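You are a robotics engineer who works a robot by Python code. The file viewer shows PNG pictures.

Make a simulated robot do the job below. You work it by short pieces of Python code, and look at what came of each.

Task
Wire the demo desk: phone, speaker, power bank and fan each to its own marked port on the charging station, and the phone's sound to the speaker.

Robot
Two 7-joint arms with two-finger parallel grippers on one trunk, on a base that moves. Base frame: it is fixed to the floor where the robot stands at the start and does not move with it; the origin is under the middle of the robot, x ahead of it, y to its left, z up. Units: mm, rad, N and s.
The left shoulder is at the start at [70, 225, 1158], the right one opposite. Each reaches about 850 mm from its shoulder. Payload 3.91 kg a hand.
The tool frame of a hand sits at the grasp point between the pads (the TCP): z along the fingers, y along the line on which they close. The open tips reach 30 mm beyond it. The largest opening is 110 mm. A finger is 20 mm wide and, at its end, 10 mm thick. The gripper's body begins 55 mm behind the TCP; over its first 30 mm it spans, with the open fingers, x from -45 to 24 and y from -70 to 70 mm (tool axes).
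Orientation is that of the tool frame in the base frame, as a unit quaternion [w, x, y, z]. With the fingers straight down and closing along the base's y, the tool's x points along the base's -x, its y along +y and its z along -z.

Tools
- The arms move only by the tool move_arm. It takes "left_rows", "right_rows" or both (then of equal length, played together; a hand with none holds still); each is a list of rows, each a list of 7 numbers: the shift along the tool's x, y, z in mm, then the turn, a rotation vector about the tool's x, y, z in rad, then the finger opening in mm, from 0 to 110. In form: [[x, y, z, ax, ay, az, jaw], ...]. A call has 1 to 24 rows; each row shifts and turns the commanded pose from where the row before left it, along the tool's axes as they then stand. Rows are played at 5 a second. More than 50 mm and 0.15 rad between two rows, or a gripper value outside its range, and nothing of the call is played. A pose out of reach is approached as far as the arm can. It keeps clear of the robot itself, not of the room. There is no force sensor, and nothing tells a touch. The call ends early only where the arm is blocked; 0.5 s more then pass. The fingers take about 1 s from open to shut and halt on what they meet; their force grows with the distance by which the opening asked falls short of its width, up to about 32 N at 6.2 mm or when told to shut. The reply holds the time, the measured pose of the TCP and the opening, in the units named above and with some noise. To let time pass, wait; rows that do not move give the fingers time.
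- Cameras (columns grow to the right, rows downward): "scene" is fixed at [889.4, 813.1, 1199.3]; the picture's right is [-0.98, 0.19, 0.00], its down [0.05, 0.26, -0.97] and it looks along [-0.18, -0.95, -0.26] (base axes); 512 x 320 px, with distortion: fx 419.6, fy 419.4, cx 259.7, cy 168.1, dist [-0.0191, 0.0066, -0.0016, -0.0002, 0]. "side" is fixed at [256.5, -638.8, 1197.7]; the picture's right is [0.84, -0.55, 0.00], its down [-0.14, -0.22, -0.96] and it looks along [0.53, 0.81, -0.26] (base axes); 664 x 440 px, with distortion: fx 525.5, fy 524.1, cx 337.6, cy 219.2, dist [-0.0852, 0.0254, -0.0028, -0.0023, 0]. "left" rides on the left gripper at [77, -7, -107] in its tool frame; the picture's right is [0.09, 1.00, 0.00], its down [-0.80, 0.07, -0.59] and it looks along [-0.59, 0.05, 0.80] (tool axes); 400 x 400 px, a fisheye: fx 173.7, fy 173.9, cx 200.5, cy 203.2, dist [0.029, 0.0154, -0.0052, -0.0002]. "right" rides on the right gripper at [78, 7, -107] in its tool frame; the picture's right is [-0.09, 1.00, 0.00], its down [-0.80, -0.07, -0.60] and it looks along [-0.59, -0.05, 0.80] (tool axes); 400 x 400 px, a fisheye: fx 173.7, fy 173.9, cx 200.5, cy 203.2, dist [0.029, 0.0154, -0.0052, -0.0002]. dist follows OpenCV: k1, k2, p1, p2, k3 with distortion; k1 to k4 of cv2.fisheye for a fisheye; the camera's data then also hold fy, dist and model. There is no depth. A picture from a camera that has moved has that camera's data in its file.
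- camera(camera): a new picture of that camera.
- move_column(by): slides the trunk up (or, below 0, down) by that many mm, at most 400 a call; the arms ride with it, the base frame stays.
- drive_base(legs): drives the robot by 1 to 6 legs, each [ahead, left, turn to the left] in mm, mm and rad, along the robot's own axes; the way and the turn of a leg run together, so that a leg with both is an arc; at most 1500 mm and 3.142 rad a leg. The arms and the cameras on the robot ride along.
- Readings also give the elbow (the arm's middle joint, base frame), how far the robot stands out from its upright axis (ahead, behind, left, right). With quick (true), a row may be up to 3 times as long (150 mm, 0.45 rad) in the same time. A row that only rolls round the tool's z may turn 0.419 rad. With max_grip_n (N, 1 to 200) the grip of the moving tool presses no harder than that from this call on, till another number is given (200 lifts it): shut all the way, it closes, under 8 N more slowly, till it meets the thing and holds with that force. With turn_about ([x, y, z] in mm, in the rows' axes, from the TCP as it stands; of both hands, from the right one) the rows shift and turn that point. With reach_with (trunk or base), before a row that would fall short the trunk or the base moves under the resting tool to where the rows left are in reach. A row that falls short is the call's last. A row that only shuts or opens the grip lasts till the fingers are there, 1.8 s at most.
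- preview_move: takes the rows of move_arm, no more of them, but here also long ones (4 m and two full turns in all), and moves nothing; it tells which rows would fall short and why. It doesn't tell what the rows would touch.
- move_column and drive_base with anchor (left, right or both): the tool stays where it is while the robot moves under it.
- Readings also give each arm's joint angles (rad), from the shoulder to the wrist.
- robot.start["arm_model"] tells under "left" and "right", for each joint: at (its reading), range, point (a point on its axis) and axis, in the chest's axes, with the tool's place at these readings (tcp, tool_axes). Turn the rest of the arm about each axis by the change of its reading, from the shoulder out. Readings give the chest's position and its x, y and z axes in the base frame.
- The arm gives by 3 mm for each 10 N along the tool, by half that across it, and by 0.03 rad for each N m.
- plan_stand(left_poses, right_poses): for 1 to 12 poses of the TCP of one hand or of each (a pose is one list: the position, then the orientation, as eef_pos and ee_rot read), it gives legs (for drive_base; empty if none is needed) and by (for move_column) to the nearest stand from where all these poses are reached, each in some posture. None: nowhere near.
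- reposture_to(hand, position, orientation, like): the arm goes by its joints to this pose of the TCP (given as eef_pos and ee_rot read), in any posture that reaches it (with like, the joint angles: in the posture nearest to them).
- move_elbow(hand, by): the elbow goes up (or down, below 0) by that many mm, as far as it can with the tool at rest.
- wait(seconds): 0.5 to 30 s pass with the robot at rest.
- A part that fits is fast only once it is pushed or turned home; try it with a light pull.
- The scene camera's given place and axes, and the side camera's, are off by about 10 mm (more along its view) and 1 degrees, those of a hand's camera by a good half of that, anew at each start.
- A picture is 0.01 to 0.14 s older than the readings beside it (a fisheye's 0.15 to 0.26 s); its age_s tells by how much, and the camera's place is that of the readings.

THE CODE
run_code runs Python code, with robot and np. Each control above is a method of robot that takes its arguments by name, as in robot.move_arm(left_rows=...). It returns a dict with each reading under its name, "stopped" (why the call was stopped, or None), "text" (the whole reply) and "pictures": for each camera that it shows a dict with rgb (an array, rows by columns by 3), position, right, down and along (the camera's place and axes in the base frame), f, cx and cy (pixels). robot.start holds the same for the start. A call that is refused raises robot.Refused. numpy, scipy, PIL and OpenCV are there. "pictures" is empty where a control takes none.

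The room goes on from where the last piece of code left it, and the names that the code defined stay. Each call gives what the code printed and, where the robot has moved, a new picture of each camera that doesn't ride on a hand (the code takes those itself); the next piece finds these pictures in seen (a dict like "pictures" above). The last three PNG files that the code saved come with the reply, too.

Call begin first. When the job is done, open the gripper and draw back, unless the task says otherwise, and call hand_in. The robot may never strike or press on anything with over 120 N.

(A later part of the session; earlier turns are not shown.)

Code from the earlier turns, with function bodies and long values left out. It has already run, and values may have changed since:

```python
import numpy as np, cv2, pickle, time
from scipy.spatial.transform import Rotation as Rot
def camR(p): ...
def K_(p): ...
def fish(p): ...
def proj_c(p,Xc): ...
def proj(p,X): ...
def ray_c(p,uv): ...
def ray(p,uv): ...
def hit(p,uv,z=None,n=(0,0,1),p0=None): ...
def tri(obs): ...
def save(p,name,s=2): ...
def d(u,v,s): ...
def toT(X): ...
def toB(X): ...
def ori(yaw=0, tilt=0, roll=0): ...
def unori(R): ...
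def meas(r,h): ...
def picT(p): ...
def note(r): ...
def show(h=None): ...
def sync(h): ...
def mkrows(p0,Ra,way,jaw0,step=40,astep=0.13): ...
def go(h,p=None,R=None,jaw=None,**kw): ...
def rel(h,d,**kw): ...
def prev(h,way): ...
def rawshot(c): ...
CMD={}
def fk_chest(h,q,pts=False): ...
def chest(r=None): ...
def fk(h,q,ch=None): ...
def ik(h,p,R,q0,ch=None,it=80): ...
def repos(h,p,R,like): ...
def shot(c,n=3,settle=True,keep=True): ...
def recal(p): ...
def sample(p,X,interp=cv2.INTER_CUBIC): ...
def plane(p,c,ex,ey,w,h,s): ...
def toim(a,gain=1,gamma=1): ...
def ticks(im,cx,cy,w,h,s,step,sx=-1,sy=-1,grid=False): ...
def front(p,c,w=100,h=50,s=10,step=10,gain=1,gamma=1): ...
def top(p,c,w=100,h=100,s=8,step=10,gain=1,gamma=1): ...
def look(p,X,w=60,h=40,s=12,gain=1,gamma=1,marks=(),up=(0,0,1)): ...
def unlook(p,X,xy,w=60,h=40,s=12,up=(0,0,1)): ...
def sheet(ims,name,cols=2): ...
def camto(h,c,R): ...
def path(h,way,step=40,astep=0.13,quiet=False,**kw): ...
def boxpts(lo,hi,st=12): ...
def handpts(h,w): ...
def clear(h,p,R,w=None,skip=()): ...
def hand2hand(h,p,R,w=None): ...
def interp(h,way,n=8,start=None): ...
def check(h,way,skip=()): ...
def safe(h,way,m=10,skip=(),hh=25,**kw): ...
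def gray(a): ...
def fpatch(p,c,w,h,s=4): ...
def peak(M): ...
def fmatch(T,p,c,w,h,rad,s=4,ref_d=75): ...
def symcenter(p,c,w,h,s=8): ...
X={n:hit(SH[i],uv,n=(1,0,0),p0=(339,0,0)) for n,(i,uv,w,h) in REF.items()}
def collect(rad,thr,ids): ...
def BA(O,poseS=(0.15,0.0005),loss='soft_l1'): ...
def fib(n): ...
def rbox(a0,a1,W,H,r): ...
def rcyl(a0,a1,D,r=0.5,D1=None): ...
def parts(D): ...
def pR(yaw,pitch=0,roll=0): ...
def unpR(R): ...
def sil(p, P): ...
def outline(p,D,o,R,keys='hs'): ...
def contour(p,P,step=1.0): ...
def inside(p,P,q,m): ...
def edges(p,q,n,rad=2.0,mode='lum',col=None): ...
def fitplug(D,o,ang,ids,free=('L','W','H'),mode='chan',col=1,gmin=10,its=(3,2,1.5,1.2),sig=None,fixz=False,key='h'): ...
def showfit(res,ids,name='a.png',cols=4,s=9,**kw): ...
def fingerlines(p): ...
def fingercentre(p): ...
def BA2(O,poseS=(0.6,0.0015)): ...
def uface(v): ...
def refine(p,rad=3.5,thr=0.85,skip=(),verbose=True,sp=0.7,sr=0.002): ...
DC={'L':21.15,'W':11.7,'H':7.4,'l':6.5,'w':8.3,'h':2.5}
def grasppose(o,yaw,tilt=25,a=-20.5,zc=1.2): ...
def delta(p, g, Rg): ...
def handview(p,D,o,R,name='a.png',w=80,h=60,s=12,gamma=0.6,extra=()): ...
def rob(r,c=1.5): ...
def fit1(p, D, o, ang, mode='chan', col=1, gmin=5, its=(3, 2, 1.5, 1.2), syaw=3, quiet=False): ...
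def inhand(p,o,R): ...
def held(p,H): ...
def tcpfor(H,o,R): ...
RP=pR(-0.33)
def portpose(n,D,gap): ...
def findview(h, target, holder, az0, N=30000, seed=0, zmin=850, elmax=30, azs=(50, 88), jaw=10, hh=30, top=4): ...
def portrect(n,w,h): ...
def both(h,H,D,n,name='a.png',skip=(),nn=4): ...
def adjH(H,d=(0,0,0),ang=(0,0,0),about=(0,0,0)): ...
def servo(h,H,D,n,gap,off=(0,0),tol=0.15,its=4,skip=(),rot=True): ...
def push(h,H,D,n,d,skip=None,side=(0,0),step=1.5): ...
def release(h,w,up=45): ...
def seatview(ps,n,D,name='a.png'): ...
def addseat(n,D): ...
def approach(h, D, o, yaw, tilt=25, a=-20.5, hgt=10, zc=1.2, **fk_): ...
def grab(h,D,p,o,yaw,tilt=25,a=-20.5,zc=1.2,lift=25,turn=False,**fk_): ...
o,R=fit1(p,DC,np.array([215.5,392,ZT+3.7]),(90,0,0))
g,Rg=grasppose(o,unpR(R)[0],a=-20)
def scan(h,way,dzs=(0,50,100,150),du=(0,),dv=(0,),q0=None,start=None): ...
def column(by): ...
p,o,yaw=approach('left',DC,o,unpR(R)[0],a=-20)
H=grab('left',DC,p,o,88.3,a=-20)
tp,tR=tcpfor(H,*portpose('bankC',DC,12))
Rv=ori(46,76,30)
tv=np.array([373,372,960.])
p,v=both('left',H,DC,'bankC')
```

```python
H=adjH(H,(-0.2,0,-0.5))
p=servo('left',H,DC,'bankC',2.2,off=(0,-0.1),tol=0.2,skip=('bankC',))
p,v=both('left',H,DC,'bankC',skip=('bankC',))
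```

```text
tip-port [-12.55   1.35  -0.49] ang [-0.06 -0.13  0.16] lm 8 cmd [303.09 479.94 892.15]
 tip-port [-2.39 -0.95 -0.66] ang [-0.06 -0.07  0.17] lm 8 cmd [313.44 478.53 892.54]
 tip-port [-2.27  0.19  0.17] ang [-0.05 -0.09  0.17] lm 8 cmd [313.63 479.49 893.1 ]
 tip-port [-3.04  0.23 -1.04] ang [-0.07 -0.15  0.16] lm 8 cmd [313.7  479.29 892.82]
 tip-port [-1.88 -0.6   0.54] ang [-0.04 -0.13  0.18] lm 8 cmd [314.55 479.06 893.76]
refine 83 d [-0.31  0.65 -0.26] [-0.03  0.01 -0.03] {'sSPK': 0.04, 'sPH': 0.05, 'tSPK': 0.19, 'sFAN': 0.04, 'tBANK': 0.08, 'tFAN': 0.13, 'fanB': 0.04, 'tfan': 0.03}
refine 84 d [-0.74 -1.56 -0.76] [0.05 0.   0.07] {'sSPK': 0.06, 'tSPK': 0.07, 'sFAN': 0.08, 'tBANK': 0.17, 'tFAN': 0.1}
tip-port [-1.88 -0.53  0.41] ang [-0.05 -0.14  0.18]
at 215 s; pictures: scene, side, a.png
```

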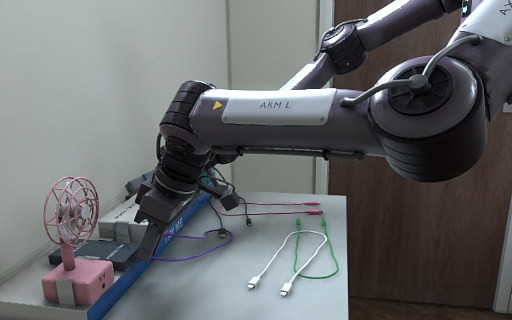

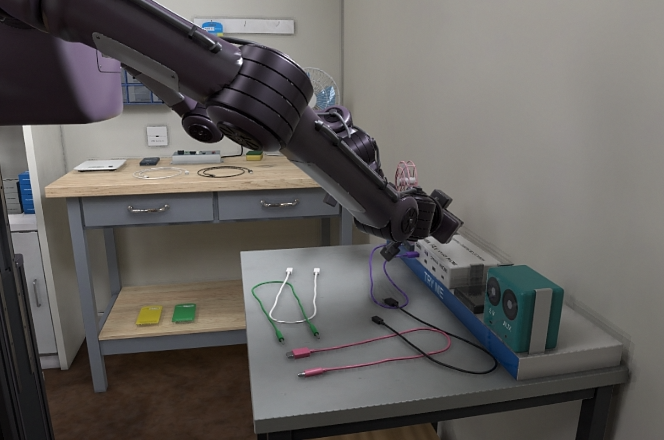

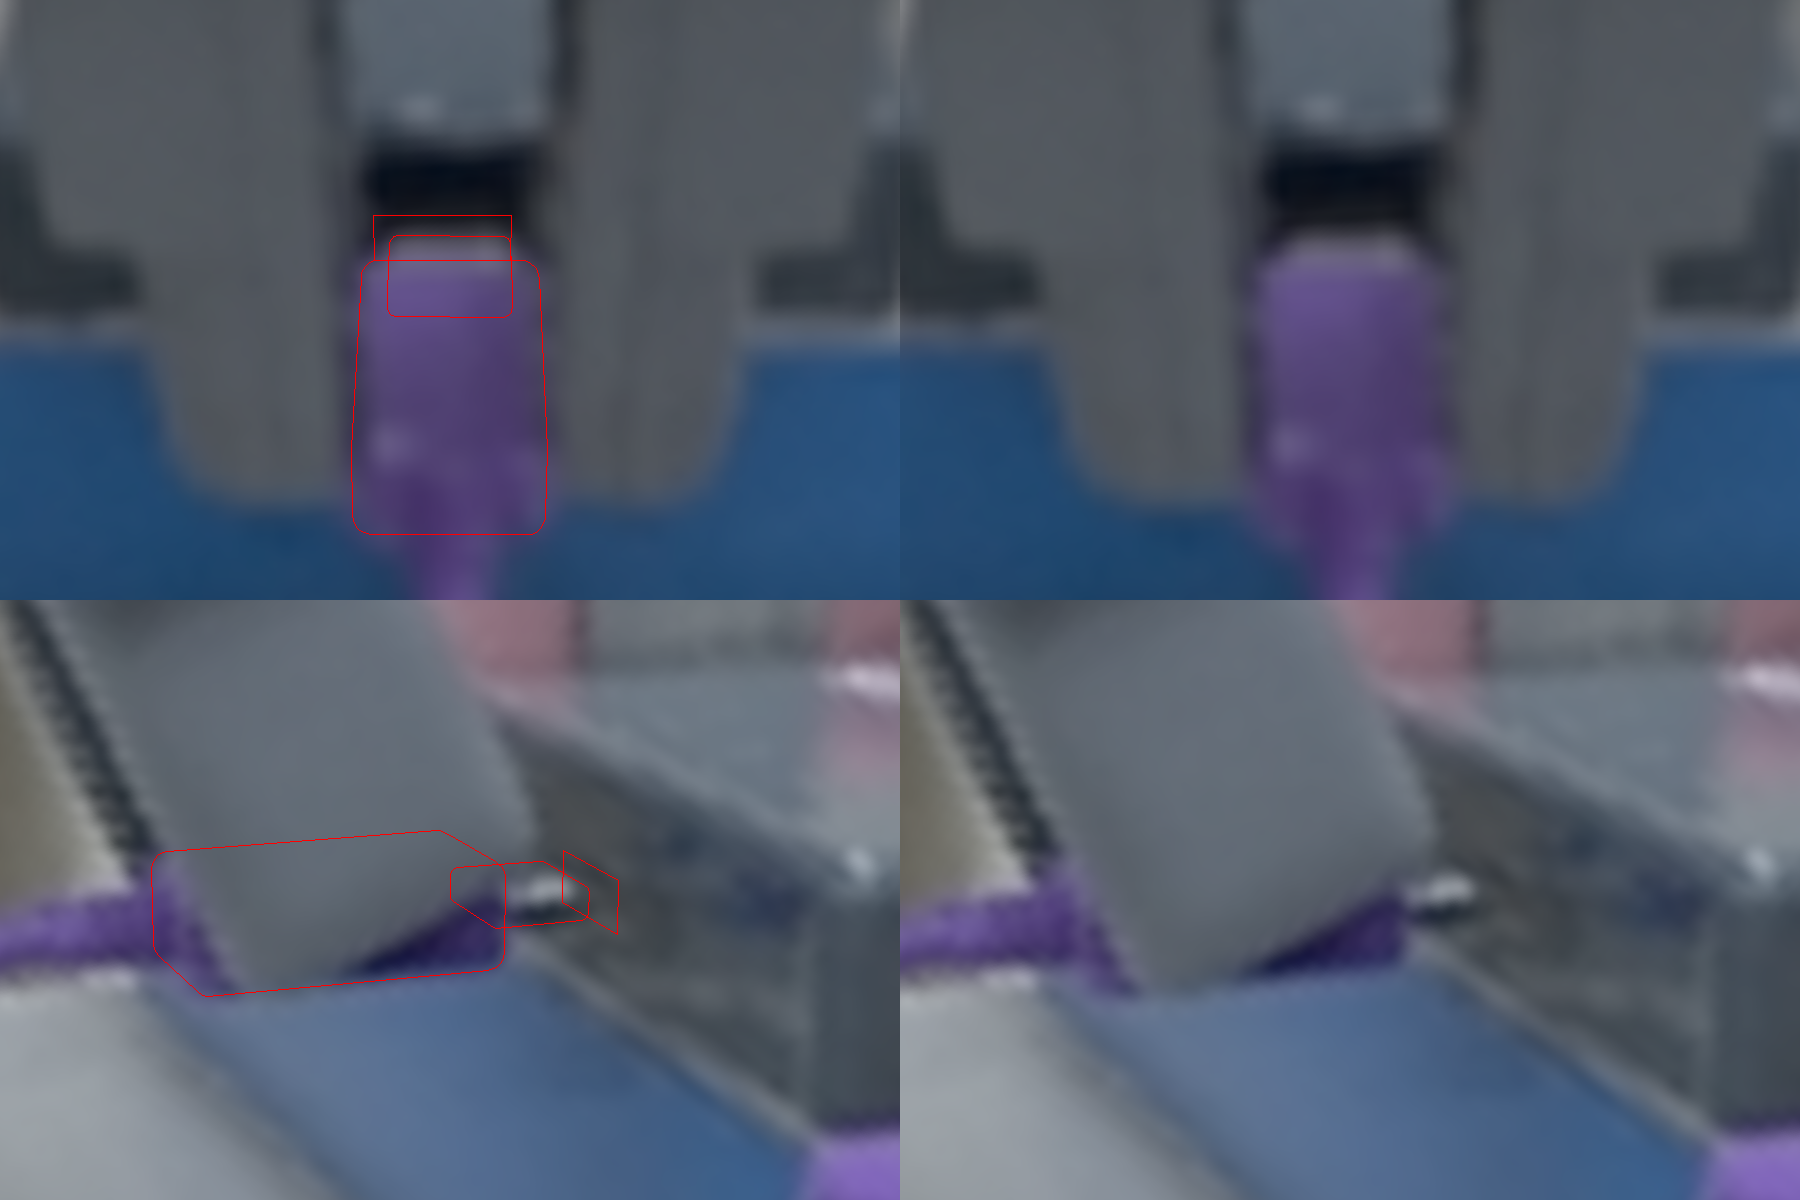

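```python
def servo(h,H,D,n,gap,off=(0,0),tol=0.25,its=8,skip=None,rot=True,gain=0.6):
    for k in range(its+1):
        p=refine(shot(h,2),skip=skip or (n,),verbose=False); o,R=held(p,H); e=(o+R[:,0]*D['l']-X[n])@RP
        print(' tip-port',e,'ang',unpR(R),'lm',len(p['lm']),'cmd',CMD[h][0])
        d_=np.array([-gap,off[0],off[1]])-e
        if k==its or (abs(d_[0])<0.9 and np.abs(d_[1:]).max()<tol): break
        dR=RP@R.T if rot and k<2 and np.degrees(np.linalg.norm(Rot.from_matrix(RP@R.T).as_rotvec()))>0.8 else np.eye(3)
        tip=o+R[:,0]*D['l']; arm=tip-p['tcp'][0]
        d_=np.where(np.abs(d_)>1.5,d_-np.sign(d_)*0.5,d_*gain)
        go(h,CMD[h][0]+RP@d_+arm-dR@arm,dR@CMD[h][1],step=4,quiet=True)
    return e
e=servo('left',H,DC,'bankC',1.8,off=(0,-0.1))
if np.abs(e[1:]).max()<0.4:
    e=push('left',H,DC,'bankC',2.5); e=push('left',H,DC,'bankC',2.0,side=(0,-0.3))
p,v=both('left',H,DC,'bankC',skip=('bankC',))
```

```text
tip-port [-1.85 -0.56  0.43] ang [-0.05 -0.14  0.18] lm 8 cmd [314.55 479.06 893.76]
 tip-port [-1.47 -0.39 -0.67] ang [-0.07 -0.04  0.17] lm 8 cmd [314.58 479.39 893.44]
 tip-port [-1.96 -0.01 -0.19] ang [-0.05 -0.14  0.18] lm 8 cmd [314.38 479.63 893.78]
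 push 2.5 tip-port [-0.1  -0.01  0.04] ang [ 0.01 -0.09  0.23] lm 8 cmd [316.88 479.62 893.78] read-cmd [ 0.76  1.09 -0.18] w 10.9
 push 2.0 tip-port [1.06 0.21 0.07] ang [-0.17 -0.29  0.13] lm 8 cmd [318.88 479.6  893.48] read-cmd [-1.4   1.25  0.42] w 10.9
refine 90 d [-1.21  0.17 -0.19] [ 0.04  0.01 -0.03] {'sSPK': 0.04, 'sPH': 0.09, 'tSPK': 0.25, 'sFAN': 0.03, 'tBANK': 0.08, 'tFAN': 0.09, 'fanB': 0.07, 'tfan': 0.04}
refine 91 d [-0.8  -1.56 -0.79] [0.05 0.   0.07] {'sSPK': 0.06, 'tSPK': 0.07, 'sFAN': 0.08, 'tBANK': 0.19, 'tFAN': 0.09}
tip-port [1.06 0.21 0.07] ang [-0.17 -0.3   0.13]
at 220 s; pictures: scene, side, a.png
```

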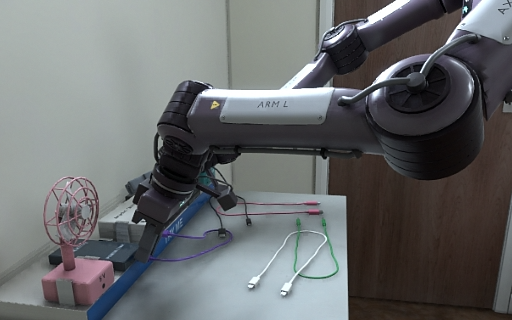

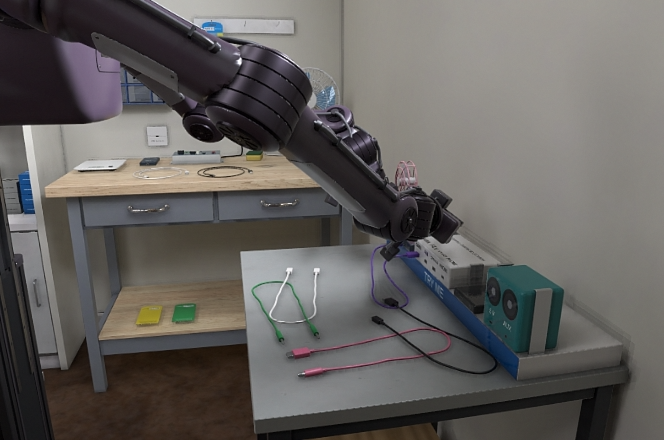

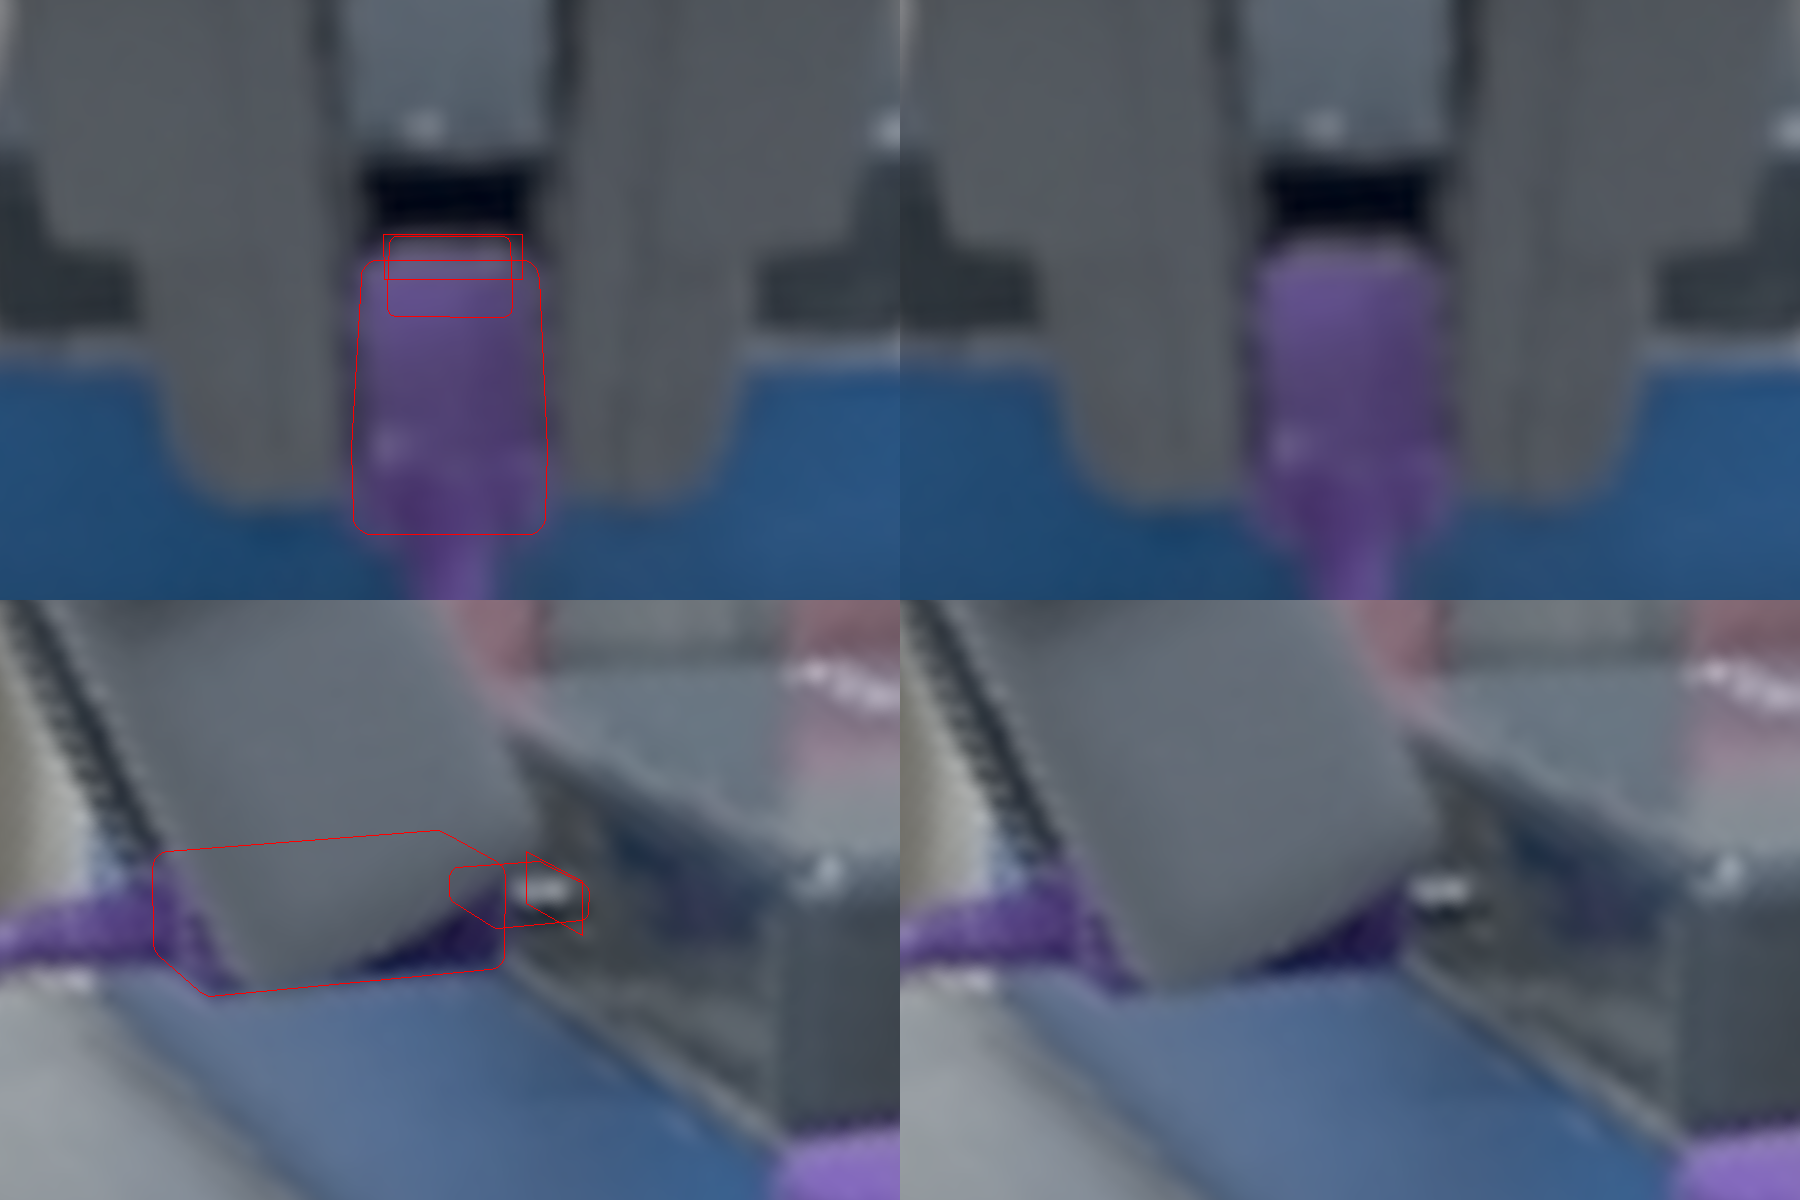

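```python
def drive_home(h,H,D,n,u0,e,maxlag=6.0,stp=1.8):
    # u0: commanded u at which the free tip would be at the port's mouth
    lag=CMD[h][0][0]-u0-e[0]; dz=0
    for k in range(8):
        if lag>maxlag or (e[0]>D['l']-0.7 and lag>4.5): break
        s=-0.25*stp if lag>0.8 and k<4 else 0; dz+=s
        e=push(h,H,D,n,stp,side=(0,s)); lag=CMD[h][0][0]-u0-e[0]; print('   lag',round(lag,2))
    return e,lag
e,lag=drive_home('left',H,DC,'bankC',316.3,e)
p,v=both('left',H,DC,'bankC',skip=('bankC',))
```

```text
push 1.8 tip-port [1.5  0.14 0.05] ang [-0.05 -0.23  0.23] lm 8 cmd [320.68 479.59 893.03] read-cmd [-2.81  1.1   0.87] w 10.9
   lag 2.88
 push 1.8 tip-port [ 2.32 -0.1   0.01] ang [-0.05 -0.39  0.26] lm 8 cmd [322.48 479.58 892.58] read-cmd [-4.04  1.02  0.72] w 10.9
   lag 3.86
 push 1.8 tip-port [ 3.16 -0.18  0.02] ang [-0.08 -0.44  0.26] lm 8 cmd [324.28 479.57 892.13] read-cmd [-5.28  1.25  0.97] w 10.9
   lag 4.82
left t 223.6 pos [319.54 480.83 893.2 ] ori [-0.02 24.66  0.21] w 10.9 | err [-6.54  1.26  1.52] [0.22 0.63 0.31] q [ 0.72  0.42 -0.76  1.17 -0.86 -0.9   1.45]
 push 1.8 tip-port [ 3.65 -0.28  0.01] ang [-0.13 -0.67  0.29] lm 8 cmd [326.08 479.56 891.68] read-cmd [-6.13  1.32  0.42] w 10.9
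   lag 6.13
refine 96 d [-0.19  0.2  -0.06] [-0.04  0.   -0.07] {'sSPK': 0.05, 'sPH': 0.04, 'tSPK': 0.26, 'sFAN': 0.04, 'tBANK': 0.08, 'tFAN': 0.11, 'fanB': 0.03, 'tfan': 0.02}
refine 97 d [-0.71 -1.25  0.32] [-0.06  0.01  0.11] {'sSPK': 0.04, 'tSPK': 0.03, 'sFAN': 0.09, 'tBANK': 0.18, 'tFAN': 0.06}
tip-port [ 3.77 -0.29  0.01] ang [-0.17 -0.7   0.3 ]
at 225 s; pictures: scene, side, a.png
```

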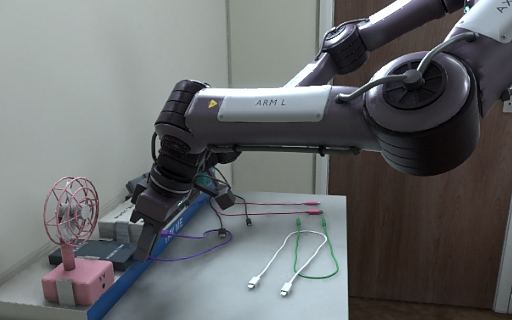

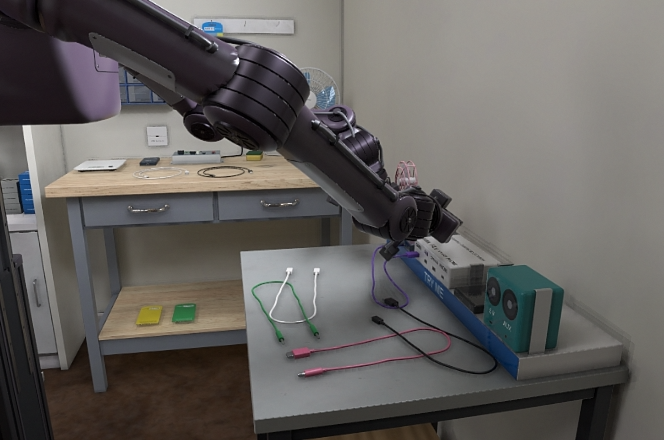

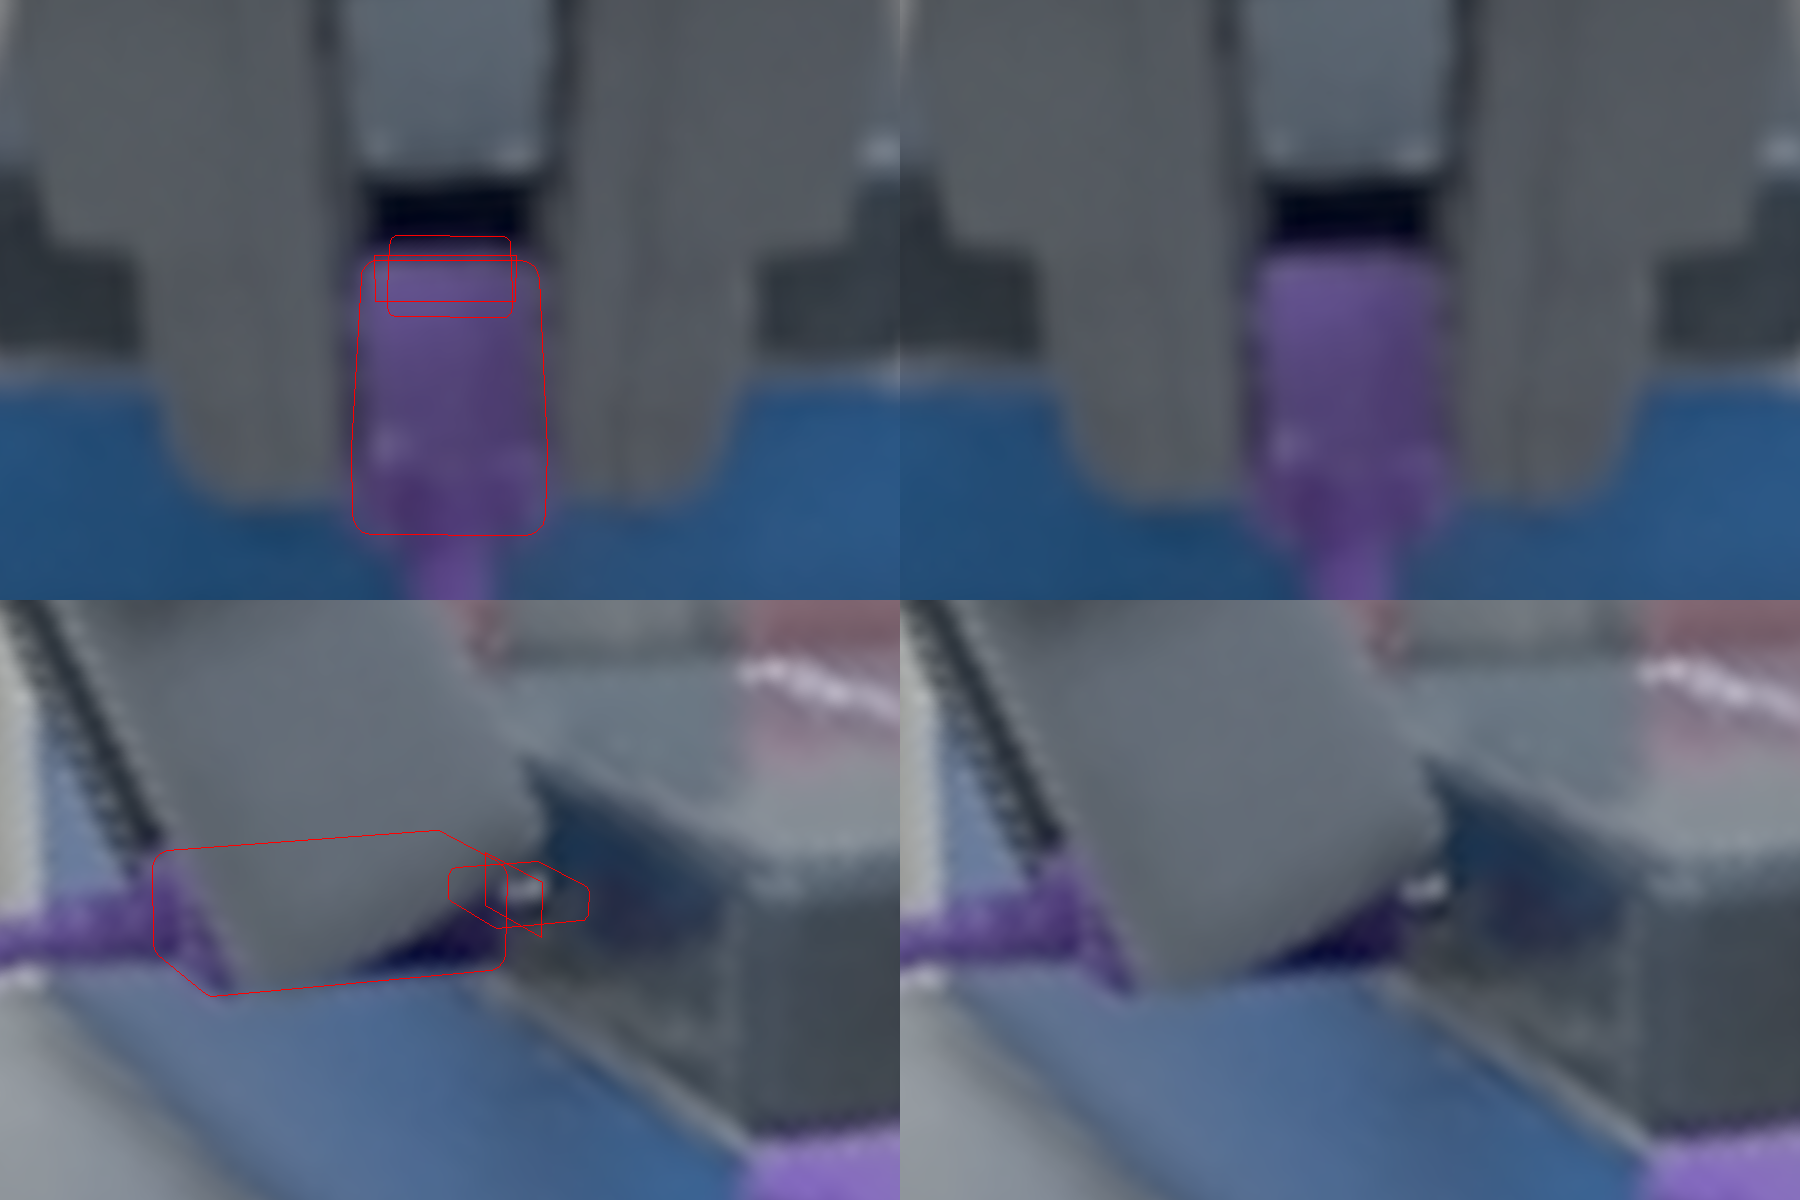

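```python
for k in range(2):
    e=push('left',H,DC,'bankC',1.3,side=(0.1,-0.1)); print(CMD['left'][0][0]-316.3-e[0])
    if e[0]>5.5: break
p,v=both('left',H,DC,'bankC',skip=('bankC',))
```

```text
push 1.3 tip-port [ 6.89 -0.29 -0.07] ang [-0.21 -0.35  0.2 ] lm 8 cmd [327.38 479.66 891.58] read-cmd [-4.09 -0.12  2.42] w 10.9
4.186758933761908
refine 99 d [-0.68  0.35  0.08] [ 0.01 -0.   -0.03] {'sSPK': 0.06, 'sPH': 0.06, 'tSPK': 0.14, 'sFAN': 0.06, 'tBANK': 0.06, 'tFAN': 0.07, 'fanB': 0.03, 'tfan': 0.02}
refine 100 d [-0.71 -1.25  0.4 ] [-0.05  0.01  0.11] {'sSPK': 0.04, 'tSPK': 0.03, 'sFAN': 0.1, 'tBANK': 0.18, 'tFAN': 0.05}
tip-port [ 6.89 -0.3  -0.07] ang [-0.21 -0.34  0.19]
at 226 s; pictures: scene, side, a.png
```

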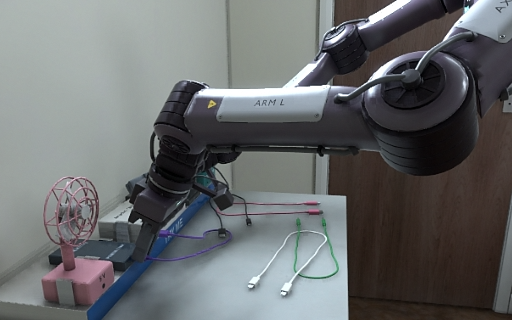

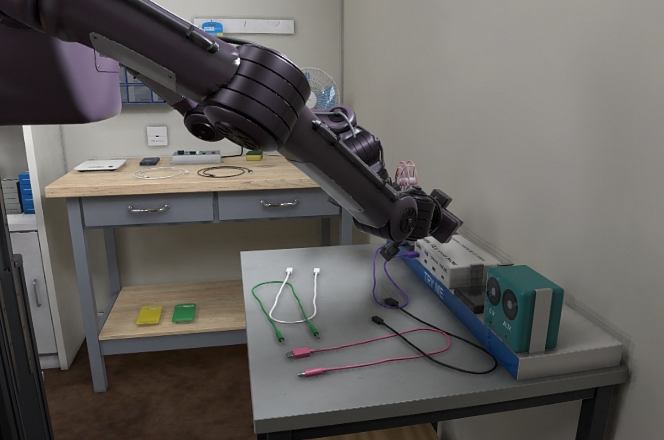

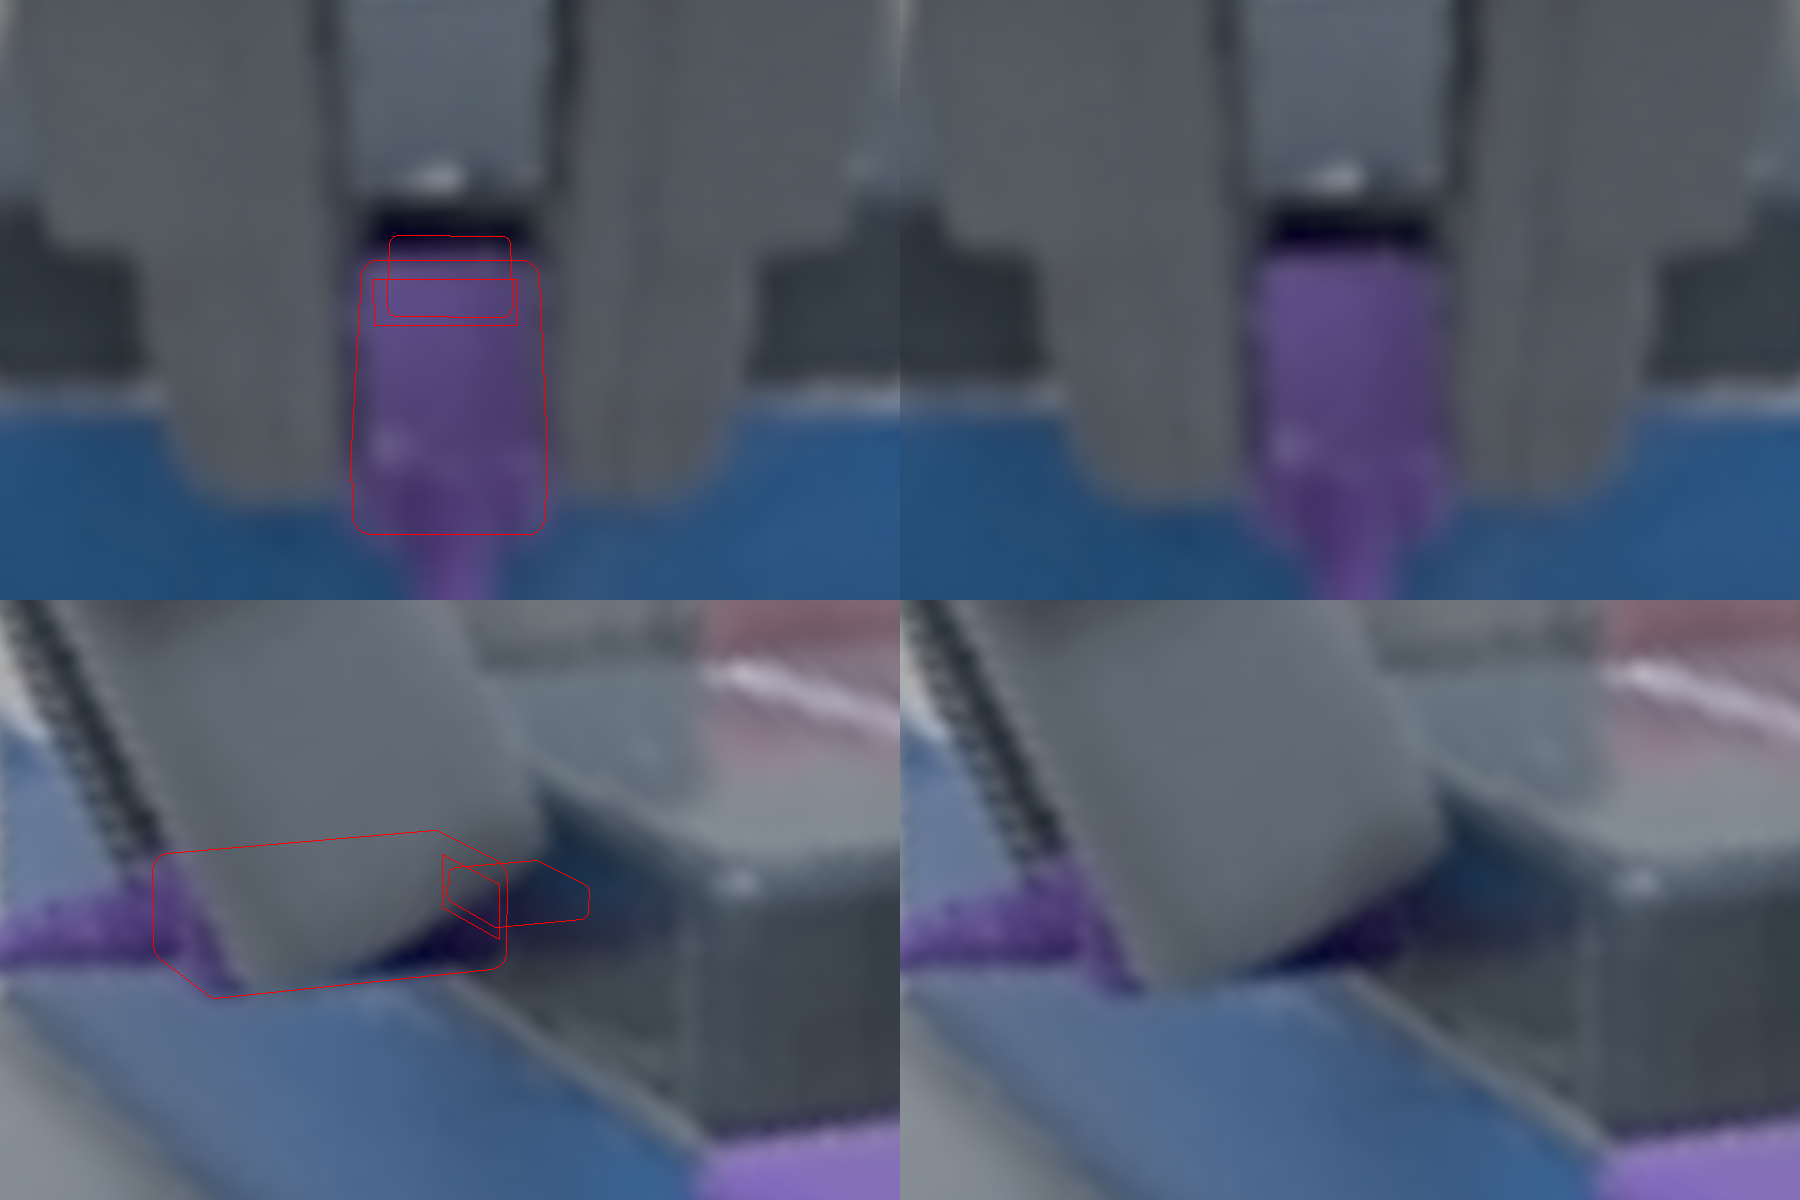

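```python
def finish(h,H,D,n,u0,z0,w,extra=1.5):
    e=push(h,H,D,n,extra); dep=e[0]
    neu=u0+dep; e=push(h,H,D,n,neu-CMD[h][0][0],side=(0,z0-CMD[h][0][2]))
    e=push(h,H,D,n,-1.8,side=(0,0.3)); print('after pull',round(e[0]-dep,2))
    go(h,CMD[h][0]+RP@[2.0,0,-0.3],step=1.5,quiet=True)
    if e[0]<dep-0.7: raise RuntimeError('moved in pull')
    release(h,w); addseat(n,D)
    o_='left' if h=='right' else 'right'
    p=refine(shot(h));v=refine(shot(o_,settle=False)); seatview([p,v],n,D); return p,v
p,v=finish('left',H,DC,'bankC',316.3,893.6,24)
```

```text
push 1.5 tip-port [ 6.99 -0.25 -0.11] ang [-0.36 -0.5   0.21] lm 8 cmd [328.88 479.65 891.58] read-cmd [-5.4  -0.03  2.52] w 10.9
 push -5.5915789066716 tip-port [ 6.94 -0.28  0.01] ang [-0.1  -0.23  0.16] lm 8 cmd [323.29 479.68 893.6 ] read-cmd [ 0.1 -0.1  0.4] w 10.9
 push -1.8 tip-port [ 6.98 -0.23  0.  ] ang [-0.23 -0.06  0.03] lm 8 cmd [321.49 479.69 893.9 ] read-cmd [ 1.77 -0.06 -0.  ] w 10.9
after pull -0.01
refine 104 d [-0.4   0.19 -0.01] [ 0.04  0.01 -0.09] {'sSPK': 0.05, 'sPH': 0.03, 'tSPK': 0.17, 'sFAN': 0.03, 'tBANK': 0.08, 'tFAN': 0.16, 'fanB': 0.01, 'tfan': 0.01}
refine 105 d [-0.93 -1.49  1.  ] [-0.01  0.03  0.11] {'sSPK': 0.05, 'tSPK': 0.06, 'sFAN': 0.07, 'tBANK': 0.23, 'tFAN': 0.08}
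at 234 s; pictures: scene, side, a.png
```

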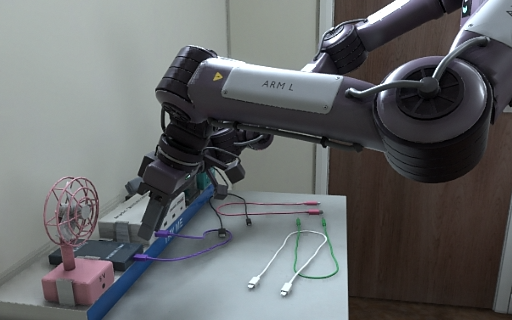

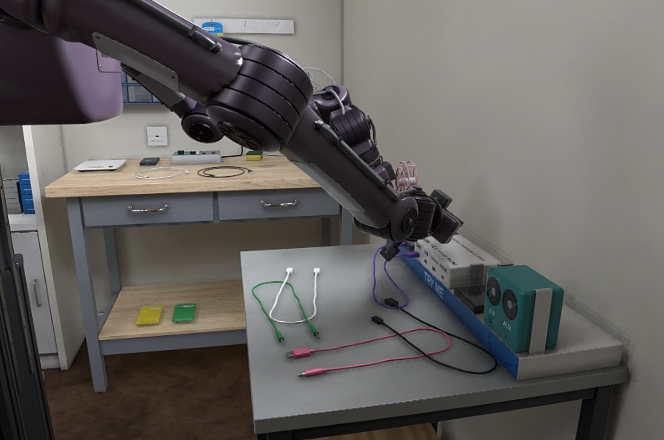

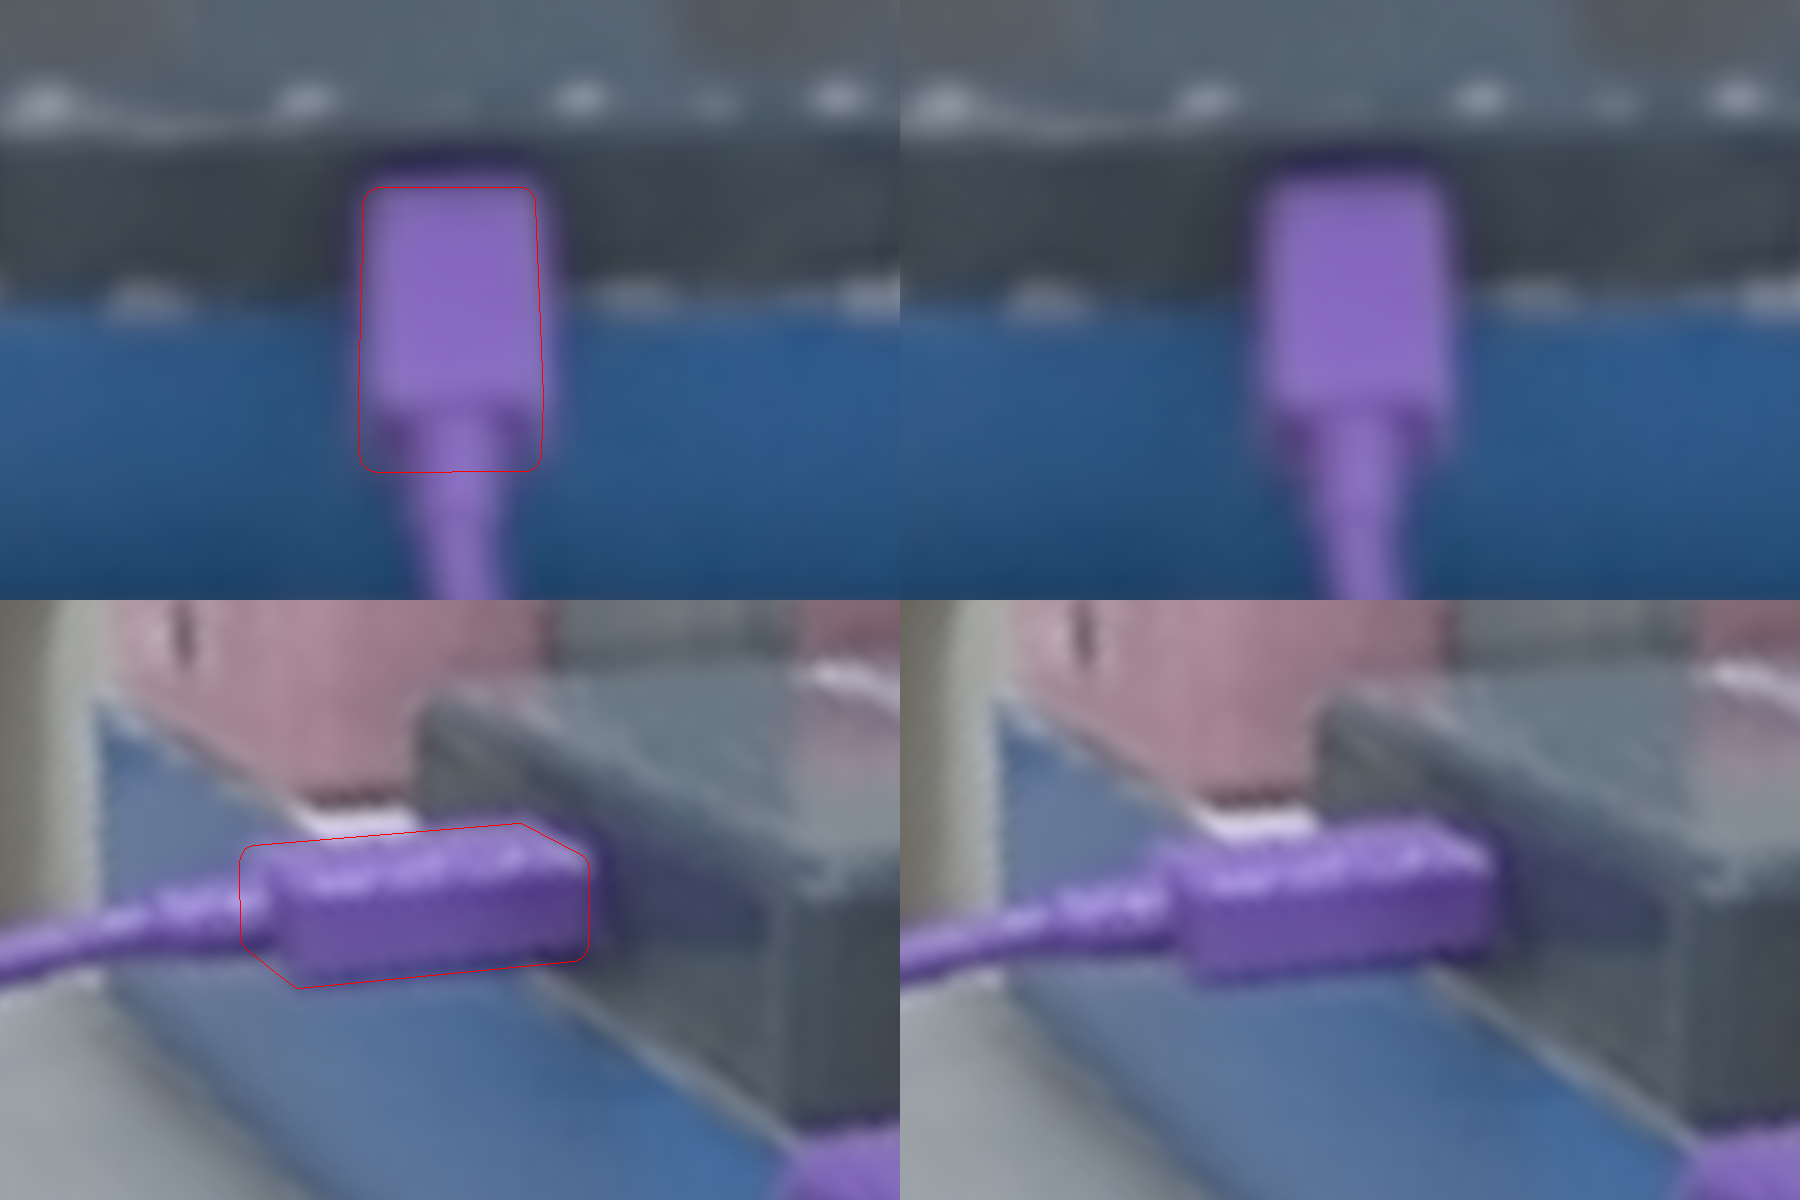

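```python
safe('left',[([200,560,1020],ori(0,25))],quiet=True)
safe('right',[([330,320,1000],ori(30,60,15)),([300,290,950],ori(0,25),100)],quiet=True)
p=refine(shot('right')); 
a=top(p,[250,270,824],w=300,h=180,s=6,step=20)
safe('right',[([280,130,950],ori(0,25))],quiet=True)
p2=refine(shot('right')); b=top(p2,[240,150,824],w=300,h=200,s=6,step=20)
sheet([a,b],'a.png',1)
look(p,[262,290,825],w=130,h=90,s=10,gamma=0.7).save('b.png')
```

```text
refine 106 d [-0.43  0.86  0.24] [ 0.    0.   -0.07] {'micro': 0.22, 't5v': 0.12, 'taux': 0.14, 'sSPK': 0.03, 'sPH': 0.04, 'sFAN': 0.03, 'tBANK': 0.04}
refine 107 d [ 0.59 -0.51 -0.88] [-0.08 -0.02 -0.04] {'micro': 0.1, 'aux': 0.12, 't5v': 0.17, 'sSPK': 0.03, 'sPH': 0.01, 'tSPK': 0.15, 'sFAN': 0.08, 'tFAN': 0.11}
at 240 s; pictures: scene, side, b.png
```

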